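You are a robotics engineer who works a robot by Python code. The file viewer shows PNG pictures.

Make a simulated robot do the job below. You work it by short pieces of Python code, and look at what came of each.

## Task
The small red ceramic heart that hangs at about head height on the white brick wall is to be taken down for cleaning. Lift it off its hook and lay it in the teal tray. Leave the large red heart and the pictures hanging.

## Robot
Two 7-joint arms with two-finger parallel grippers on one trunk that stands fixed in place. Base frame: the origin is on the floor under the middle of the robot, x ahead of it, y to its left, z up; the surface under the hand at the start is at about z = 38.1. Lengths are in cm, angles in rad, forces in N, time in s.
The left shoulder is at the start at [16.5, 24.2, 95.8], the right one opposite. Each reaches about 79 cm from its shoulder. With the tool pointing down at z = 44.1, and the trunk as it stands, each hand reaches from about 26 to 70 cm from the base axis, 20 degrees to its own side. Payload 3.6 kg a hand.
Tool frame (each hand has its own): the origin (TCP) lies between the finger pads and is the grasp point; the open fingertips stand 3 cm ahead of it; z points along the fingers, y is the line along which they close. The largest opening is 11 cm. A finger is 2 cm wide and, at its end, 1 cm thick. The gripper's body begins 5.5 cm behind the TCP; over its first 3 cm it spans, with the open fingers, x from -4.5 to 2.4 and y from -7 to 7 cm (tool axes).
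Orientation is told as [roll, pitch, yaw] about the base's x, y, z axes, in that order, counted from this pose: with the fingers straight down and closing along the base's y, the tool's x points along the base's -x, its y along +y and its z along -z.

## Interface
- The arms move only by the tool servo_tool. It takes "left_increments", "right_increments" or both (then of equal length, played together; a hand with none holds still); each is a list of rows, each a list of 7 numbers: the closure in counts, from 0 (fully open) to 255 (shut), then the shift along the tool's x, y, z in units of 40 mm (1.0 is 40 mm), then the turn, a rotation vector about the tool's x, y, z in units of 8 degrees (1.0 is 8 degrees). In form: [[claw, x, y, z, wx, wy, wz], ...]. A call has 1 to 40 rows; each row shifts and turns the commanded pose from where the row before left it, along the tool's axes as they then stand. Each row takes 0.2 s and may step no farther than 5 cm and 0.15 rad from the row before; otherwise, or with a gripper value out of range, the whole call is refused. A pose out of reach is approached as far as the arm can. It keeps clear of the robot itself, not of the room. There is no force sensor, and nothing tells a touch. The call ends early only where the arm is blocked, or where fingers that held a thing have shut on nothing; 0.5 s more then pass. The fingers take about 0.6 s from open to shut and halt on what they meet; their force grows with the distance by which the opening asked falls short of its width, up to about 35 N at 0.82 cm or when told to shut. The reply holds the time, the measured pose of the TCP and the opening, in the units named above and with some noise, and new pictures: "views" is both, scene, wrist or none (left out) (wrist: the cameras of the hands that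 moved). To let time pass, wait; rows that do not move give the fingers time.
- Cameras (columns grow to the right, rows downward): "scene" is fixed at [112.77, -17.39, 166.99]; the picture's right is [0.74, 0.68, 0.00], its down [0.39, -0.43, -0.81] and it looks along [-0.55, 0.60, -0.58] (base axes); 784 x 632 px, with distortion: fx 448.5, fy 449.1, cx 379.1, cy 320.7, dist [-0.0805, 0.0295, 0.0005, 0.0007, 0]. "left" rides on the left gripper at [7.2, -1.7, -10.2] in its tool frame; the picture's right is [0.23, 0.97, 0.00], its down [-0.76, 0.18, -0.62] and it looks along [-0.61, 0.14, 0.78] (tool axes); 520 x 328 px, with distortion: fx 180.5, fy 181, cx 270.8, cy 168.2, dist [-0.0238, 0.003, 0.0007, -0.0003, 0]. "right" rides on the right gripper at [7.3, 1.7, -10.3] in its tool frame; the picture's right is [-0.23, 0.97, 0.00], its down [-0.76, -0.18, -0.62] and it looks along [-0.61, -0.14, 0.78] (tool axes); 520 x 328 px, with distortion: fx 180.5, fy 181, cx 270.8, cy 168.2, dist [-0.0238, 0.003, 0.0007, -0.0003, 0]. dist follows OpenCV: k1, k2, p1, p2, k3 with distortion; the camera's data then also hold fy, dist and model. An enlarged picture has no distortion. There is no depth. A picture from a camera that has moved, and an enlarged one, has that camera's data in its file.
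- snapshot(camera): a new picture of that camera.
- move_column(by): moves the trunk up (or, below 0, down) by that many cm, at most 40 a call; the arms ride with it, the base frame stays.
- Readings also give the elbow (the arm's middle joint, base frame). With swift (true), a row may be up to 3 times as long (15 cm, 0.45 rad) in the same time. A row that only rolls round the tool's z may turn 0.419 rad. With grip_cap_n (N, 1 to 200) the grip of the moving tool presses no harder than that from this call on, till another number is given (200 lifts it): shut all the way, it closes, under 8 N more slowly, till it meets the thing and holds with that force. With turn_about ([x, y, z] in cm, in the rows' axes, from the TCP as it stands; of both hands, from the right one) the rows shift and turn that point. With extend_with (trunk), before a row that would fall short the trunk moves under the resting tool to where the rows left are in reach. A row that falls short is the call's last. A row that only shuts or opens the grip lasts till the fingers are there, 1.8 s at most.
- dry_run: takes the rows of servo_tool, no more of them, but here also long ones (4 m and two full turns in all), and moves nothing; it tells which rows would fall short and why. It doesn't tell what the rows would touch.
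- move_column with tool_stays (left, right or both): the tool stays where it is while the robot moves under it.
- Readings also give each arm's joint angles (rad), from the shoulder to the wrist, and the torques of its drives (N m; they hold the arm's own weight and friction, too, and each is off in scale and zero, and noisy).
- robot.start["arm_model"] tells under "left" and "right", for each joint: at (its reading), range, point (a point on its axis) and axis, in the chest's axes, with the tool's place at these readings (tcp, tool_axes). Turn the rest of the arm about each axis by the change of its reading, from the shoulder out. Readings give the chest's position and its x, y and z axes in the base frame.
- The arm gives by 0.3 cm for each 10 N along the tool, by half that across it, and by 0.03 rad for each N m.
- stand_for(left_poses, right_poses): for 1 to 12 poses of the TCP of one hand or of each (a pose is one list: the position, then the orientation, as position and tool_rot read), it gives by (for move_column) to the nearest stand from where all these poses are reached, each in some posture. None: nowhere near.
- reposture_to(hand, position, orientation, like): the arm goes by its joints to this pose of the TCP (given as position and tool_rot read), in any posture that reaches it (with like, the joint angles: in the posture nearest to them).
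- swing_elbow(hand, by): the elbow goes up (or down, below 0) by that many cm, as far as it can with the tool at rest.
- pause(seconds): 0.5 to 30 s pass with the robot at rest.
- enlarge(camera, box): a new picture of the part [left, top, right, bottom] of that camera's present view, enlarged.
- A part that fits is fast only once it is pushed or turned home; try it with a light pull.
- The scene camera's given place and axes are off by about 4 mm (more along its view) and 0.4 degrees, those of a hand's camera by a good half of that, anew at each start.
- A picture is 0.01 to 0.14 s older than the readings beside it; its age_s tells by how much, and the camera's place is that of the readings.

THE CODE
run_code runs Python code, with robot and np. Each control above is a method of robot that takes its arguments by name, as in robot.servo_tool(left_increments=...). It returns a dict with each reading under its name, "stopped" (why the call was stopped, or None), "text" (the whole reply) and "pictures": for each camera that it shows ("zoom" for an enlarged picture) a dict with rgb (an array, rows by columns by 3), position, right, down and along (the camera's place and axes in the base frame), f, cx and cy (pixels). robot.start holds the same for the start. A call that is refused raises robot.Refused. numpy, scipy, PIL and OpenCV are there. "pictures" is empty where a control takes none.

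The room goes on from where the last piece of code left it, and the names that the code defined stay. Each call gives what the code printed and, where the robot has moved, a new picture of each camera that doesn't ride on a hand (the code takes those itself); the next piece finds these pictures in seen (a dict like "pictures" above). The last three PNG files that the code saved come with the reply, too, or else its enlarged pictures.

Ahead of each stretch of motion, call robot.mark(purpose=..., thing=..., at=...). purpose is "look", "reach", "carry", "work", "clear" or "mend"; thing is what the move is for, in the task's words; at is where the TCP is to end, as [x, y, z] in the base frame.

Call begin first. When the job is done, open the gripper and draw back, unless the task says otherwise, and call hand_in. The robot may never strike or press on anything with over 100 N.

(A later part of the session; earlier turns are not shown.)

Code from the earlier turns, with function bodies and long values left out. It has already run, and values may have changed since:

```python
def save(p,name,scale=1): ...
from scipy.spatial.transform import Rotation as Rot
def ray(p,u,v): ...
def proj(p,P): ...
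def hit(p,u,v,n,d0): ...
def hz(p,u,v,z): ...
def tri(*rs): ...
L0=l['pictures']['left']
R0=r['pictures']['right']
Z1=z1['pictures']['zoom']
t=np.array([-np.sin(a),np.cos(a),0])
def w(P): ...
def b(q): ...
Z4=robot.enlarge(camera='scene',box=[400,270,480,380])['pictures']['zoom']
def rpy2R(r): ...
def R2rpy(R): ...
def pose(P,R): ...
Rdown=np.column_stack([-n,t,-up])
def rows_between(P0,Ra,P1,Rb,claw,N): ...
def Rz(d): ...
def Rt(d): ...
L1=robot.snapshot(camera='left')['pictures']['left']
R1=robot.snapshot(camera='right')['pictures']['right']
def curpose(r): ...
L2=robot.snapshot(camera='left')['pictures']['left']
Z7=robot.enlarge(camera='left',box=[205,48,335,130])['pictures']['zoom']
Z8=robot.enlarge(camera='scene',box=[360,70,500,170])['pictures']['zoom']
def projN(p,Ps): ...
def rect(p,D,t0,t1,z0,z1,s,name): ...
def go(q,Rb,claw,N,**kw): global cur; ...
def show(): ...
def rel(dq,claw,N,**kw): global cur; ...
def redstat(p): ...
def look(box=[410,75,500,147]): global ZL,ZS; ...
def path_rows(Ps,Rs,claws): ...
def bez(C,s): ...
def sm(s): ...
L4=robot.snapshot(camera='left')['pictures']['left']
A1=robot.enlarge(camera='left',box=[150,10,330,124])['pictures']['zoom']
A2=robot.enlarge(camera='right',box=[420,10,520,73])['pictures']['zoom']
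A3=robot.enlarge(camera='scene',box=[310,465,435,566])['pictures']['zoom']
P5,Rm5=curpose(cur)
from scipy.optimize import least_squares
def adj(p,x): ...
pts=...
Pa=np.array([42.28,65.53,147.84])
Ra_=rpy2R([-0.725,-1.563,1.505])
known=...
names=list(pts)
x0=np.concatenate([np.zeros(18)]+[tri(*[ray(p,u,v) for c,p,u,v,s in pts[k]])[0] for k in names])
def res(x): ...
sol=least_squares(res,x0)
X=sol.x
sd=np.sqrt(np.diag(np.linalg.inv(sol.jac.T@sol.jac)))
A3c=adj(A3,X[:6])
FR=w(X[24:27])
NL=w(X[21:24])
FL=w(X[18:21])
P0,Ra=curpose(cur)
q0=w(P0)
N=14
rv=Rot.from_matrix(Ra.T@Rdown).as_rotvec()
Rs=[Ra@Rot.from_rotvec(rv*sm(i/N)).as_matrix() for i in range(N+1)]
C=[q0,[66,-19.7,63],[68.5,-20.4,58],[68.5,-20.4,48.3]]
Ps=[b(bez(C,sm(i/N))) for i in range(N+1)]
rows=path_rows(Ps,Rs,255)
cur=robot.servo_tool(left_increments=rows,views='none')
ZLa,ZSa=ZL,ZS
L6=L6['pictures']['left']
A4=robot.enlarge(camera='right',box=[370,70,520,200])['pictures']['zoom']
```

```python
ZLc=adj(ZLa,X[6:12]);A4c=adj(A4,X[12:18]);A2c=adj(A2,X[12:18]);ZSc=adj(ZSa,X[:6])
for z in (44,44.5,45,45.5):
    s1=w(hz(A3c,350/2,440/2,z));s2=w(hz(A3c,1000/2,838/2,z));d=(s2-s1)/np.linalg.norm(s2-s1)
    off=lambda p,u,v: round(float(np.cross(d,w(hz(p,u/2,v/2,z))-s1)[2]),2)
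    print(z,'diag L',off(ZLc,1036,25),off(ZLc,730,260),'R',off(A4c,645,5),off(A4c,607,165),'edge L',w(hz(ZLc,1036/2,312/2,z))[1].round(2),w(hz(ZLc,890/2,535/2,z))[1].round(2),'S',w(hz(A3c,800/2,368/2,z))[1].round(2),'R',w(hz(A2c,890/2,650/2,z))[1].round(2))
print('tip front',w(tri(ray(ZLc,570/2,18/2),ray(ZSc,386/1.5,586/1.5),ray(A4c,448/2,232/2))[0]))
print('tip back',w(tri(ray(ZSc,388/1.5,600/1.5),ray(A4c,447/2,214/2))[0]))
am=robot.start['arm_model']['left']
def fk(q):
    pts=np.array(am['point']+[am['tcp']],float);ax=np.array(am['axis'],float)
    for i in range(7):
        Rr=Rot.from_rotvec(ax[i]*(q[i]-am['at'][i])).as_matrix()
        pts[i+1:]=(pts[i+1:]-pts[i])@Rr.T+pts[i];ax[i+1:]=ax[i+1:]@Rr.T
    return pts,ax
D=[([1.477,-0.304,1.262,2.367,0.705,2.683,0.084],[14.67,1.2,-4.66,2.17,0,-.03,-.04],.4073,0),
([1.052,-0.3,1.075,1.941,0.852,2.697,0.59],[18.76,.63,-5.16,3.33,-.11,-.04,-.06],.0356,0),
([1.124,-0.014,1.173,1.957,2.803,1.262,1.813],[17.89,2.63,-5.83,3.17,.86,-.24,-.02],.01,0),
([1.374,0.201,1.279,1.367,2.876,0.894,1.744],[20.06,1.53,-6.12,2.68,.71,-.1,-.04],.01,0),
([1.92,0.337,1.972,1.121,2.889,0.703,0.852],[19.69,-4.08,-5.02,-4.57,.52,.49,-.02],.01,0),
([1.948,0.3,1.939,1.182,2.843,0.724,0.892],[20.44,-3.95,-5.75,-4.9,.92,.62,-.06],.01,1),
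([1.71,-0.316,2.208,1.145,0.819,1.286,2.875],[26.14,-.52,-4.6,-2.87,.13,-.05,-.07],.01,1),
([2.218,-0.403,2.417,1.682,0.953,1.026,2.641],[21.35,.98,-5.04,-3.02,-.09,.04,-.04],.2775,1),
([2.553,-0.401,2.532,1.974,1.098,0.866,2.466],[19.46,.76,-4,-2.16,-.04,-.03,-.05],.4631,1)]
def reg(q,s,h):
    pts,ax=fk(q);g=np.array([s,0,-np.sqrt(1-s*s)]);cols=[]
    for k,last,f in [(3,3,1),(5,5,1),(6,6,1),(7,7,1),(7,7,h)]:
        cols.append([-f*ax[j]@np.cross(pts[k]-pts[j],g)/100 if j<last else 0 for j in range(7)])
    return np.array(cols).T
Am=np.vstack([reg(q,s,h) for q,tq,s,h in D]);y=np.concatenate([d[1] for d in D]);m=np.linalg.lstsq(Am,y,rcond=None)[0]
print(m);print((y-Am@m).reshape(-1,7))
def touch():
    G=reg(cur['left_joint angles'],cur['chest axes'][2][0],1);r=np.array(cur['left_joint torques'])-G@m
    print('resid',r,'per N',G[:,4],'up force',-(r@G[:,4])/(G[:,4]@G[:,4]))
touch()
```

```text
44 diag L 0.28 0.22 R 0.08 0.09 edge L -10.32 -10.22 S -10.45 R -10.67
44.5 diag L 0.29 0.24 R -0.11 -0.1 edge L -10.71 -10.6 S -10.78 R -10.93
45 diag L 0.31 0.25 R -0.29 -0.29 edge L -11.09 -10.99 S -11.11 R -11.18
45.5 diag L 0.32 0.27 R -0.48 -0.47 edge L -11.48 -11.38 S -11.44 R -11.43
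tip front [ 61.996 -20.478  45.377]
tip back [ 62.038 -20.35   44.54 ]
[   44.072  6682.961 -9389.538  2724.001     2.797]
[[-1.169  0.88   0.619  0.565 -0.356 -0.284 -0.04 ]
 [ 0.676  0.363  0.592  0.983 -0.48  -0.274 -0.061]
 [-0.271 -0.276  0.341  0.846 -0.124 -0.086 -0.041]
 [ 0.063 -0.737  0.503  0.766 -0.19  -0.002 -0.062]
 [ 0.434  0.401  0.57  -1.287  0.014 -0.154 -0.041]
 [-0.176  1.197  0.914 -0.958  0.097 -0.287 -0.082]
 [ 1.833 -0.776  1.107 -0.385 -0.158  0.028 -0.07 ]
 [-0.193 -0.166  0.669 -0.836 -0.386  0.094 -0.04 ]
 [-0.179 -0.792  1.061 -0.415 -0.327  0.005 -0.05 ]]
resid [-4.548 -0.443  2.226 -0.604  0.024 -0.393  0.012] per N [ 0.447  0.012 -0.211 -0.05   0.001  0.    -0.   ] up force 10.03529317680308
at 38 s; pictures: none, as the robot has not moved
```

```python
P0,Ra=curpose(cur);q0=w(P0)
C=[q0,q0+[0,0,9],[66,-19.5,62],[63,-17.5,66]];N=9
Ps=[b(bez(C,sm(i/N))) for i in range(N+1)]
rows=[[0,0,0,0,0,0,0]]+path_rows(Ps,[Ra]*(N+1),0)
d=robot.dry_run(left_increments=rows);print(d['text'])
if 'every row' in d['text']:
    robot.mark(purpose='clear',thing='small red ceramic heart',at=[float(x) for x in Ps[-1]])
    cur=robot.servo_tool(left_increments=rows,views='none');show()
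    save(robot.enlarge(camera='scene',box=[310,465,435,566])['pictures']['zoom'],'f1.png',1.5)
    save(robot.enlarge(camera='scene',box=[380,0,640,210])['pictures']['zoom'],'f2.png')
    save(robot.snapshot(camera='left')['pictures']['left'],'f3.png',2)
```

```text
every row is in reach
stopped stopped in row 1 (left hand): the arm was blocked; the commanded pose is now the measured one t 38.7 w [ 68.404 -20.343  48.23 ] gap 10.99 
 q [1.92, -0.276, 2.29, 1.248, 1.192, 0.951, 2.693] 
 tq [21.3, 0.07, -4.29, -1.5, 0.02, -0.09, -0.03] 
 [[-1.0, 0.004, -0.0], [0.004, 1.0, -0.002], [-0.0, -0.002, -1.0]]
at 39 s; pictures: scene, f1.png, f2.png, f3.png
```

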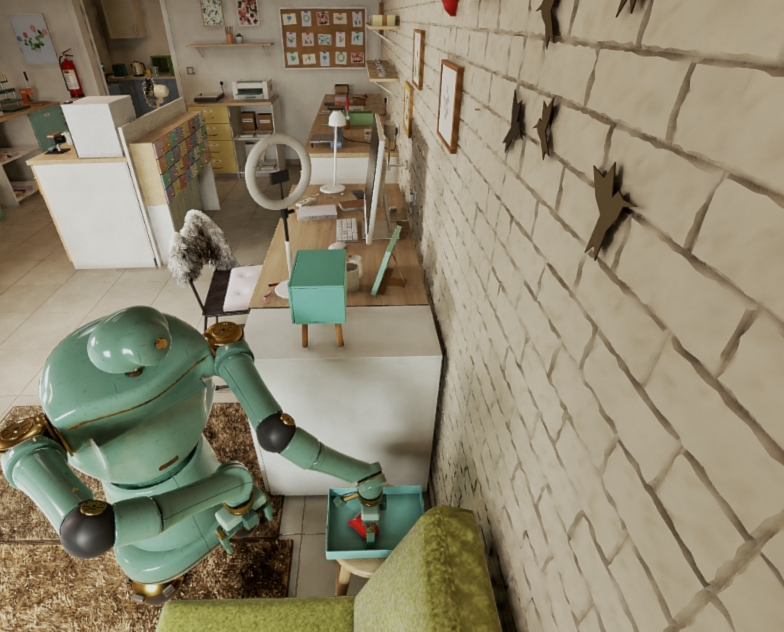

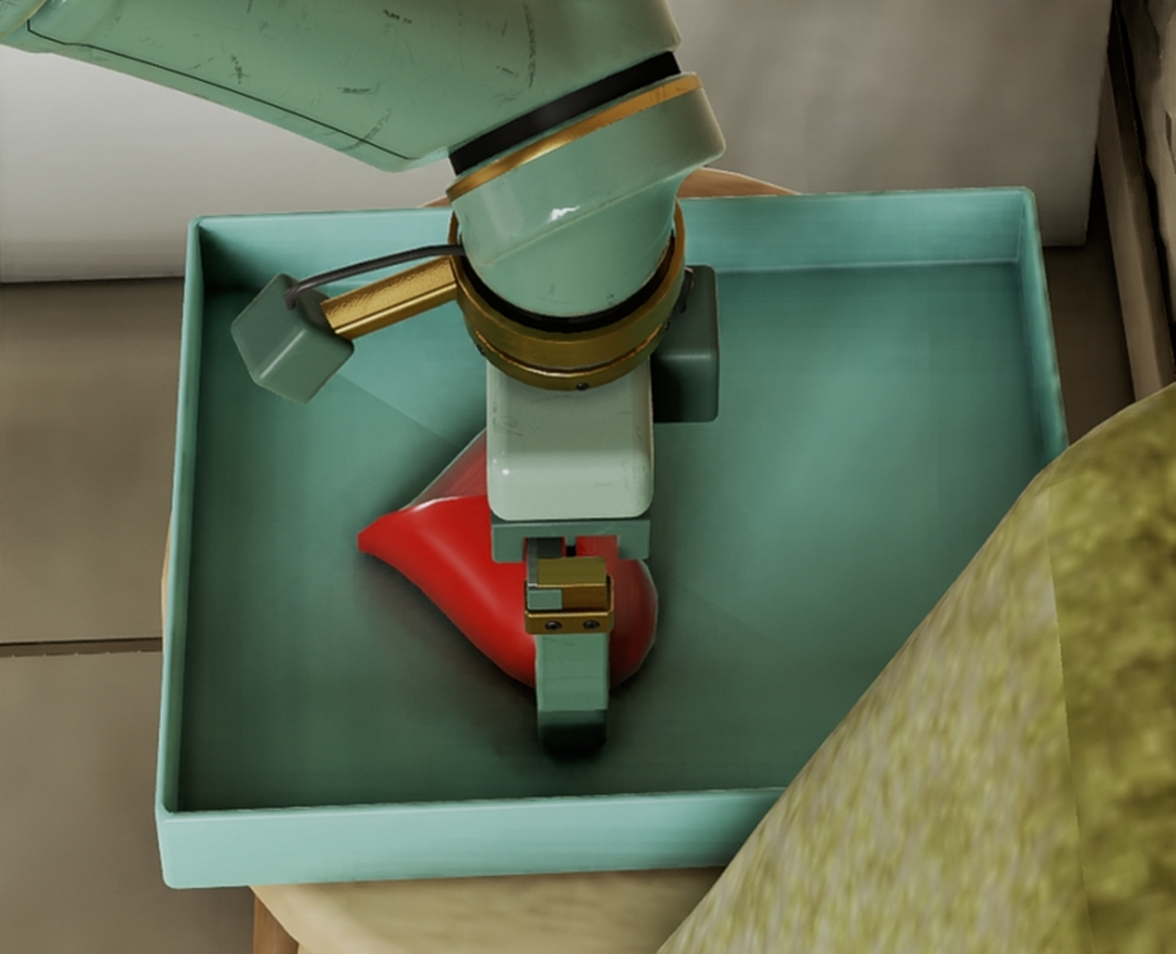

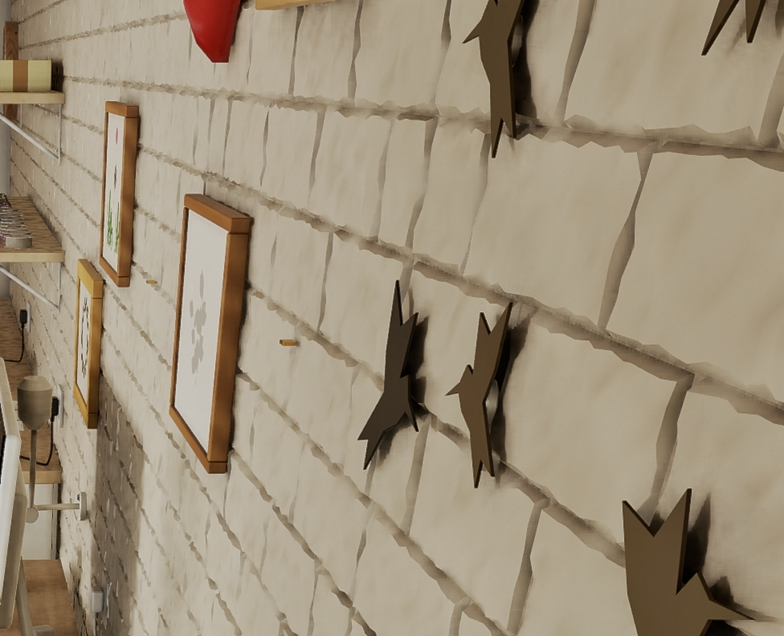

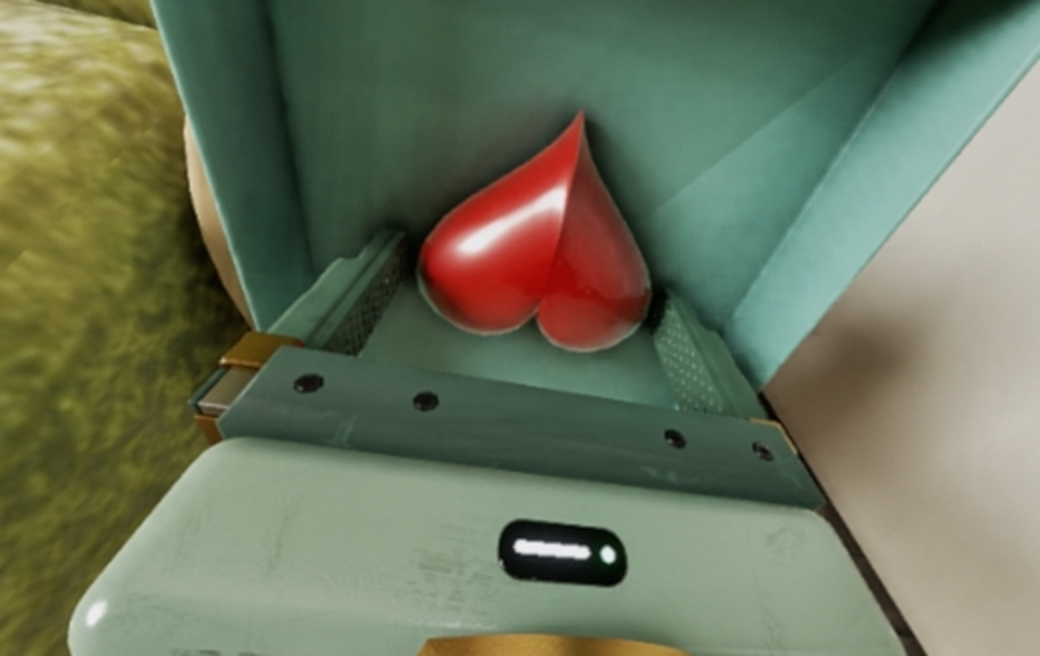

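```python
P0,Ra=curpose(cur);q0=w(P0)
C=[q0,q0+[0,0,9],[67.5,-20.2,62],[63,-18,66]];N=9
Ps=[b(bez(C,sm(i/N))) for i in range(N+1)]
rows=path_rows(Ps,[Ra]*(N+1),0)
robot.mark(purpose='clear',thing='small red ceramic heart',at=[float(x) for x in Ps[-1]])
cur=robot.servo_tool(left_increments=rows,views='none');show()
save(robot.enlarge(camera='scene',box=[310,465,435,566])['pictures']['zoom'],'f1.png',1.5)
save(robot.enlarge(camera='scene',box=[425,0,485,50])['pictures']['zoom'],'f2.png')
save(robot.snapshot(camera='left')['pictures']['left'],'f3.png',2)
```

```text
stopped None t 41.4 w [ 63.255 -17.871  66.03 ] gap 10.99 
 q [2.534, -0.401, 2.489, 1.862, 0.991, 0.942, 2.552] 
 tq [19.28, 0.88, -4.51, -2.66, -0.09, 0.04, -0.01] 
 [[-1.0, 0.004, -0.0], [0.004, 1.0, -0.002], [-0.0, -0.002, -1.0]]
at 41 s; pictures: scene, f1.png, f2.png, f3.png
```

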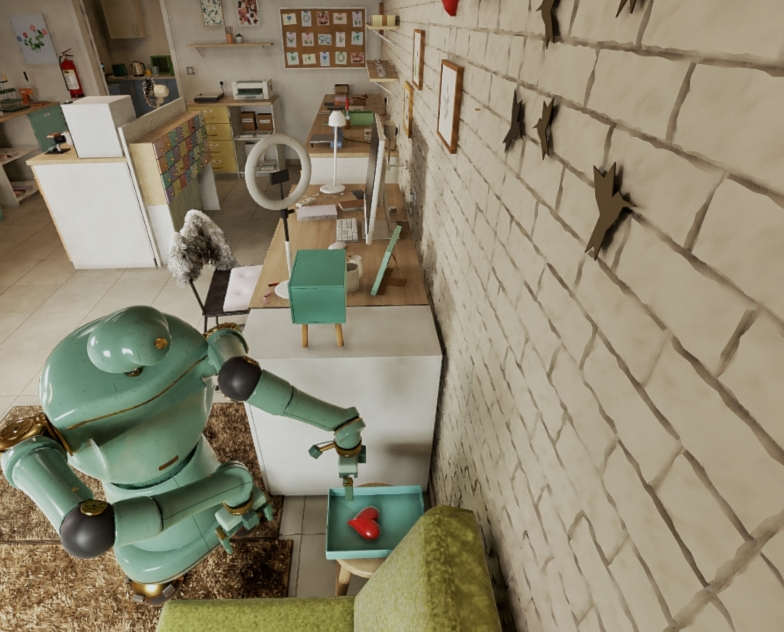

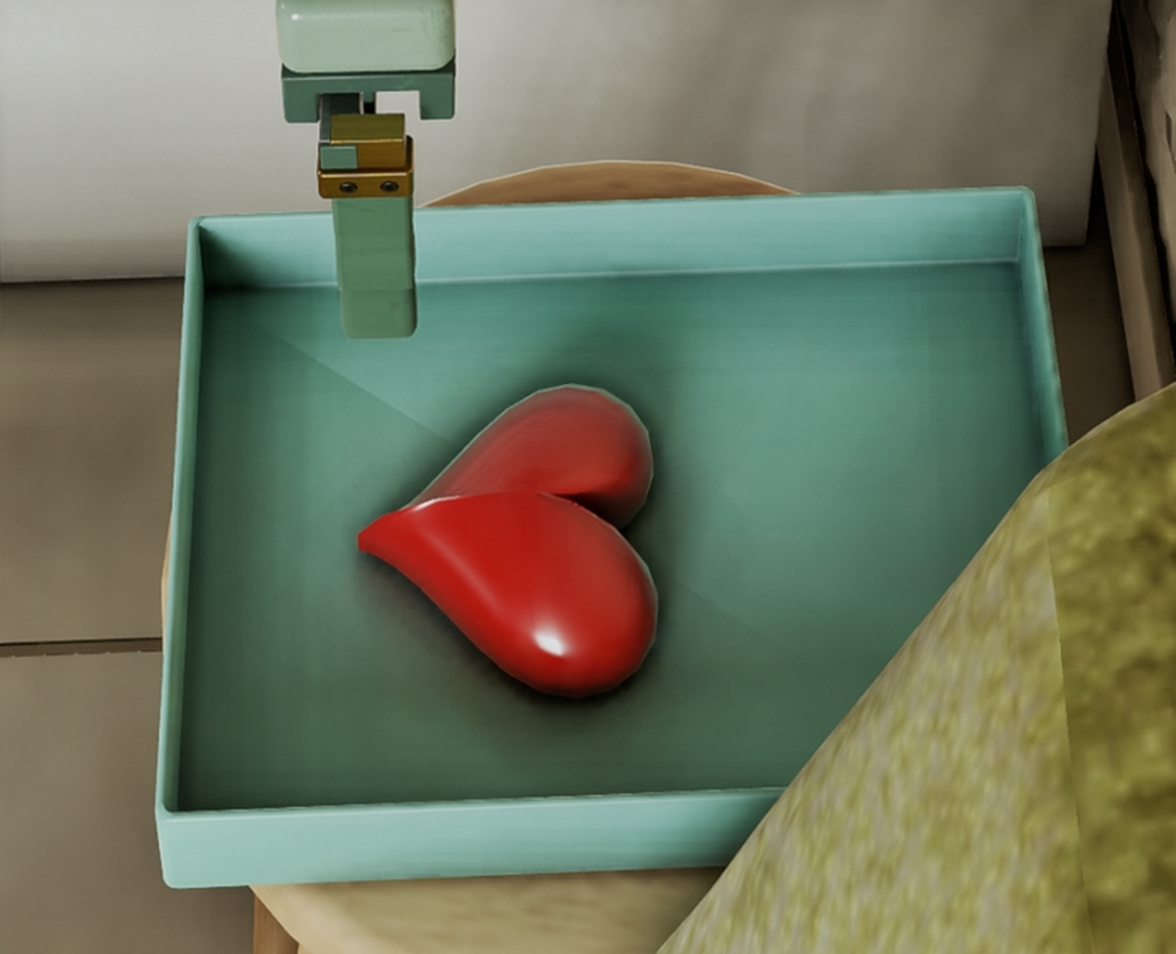

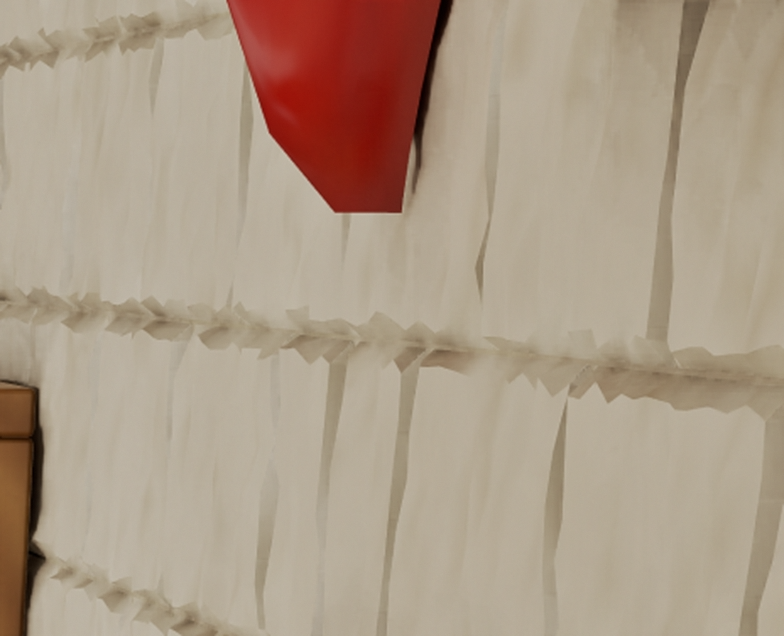

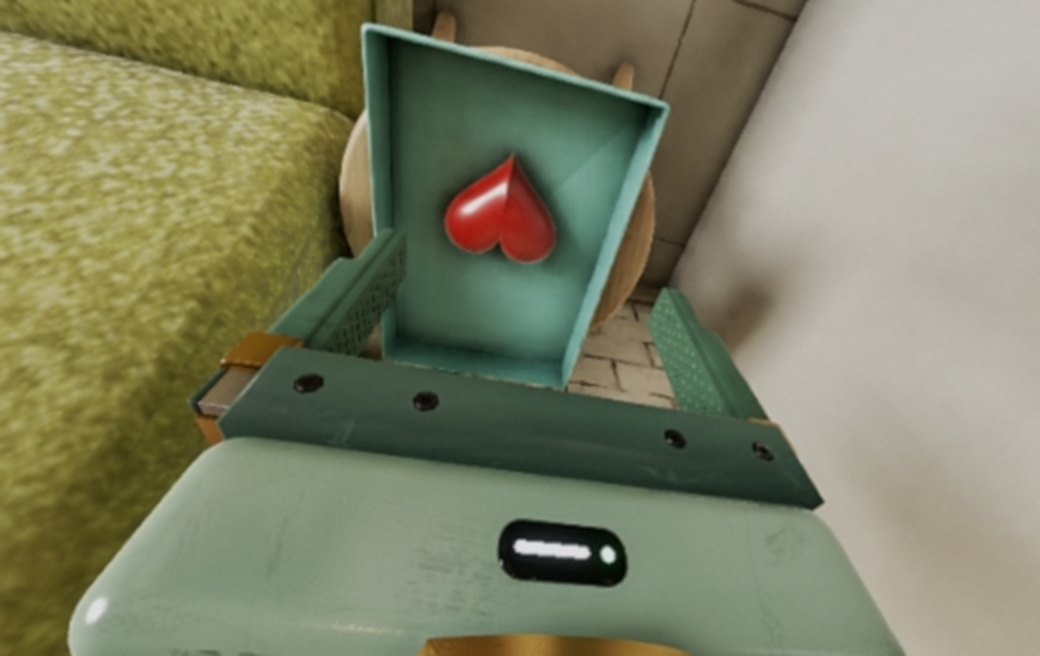

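Request:
hand_in()

```text
Handed in.
```

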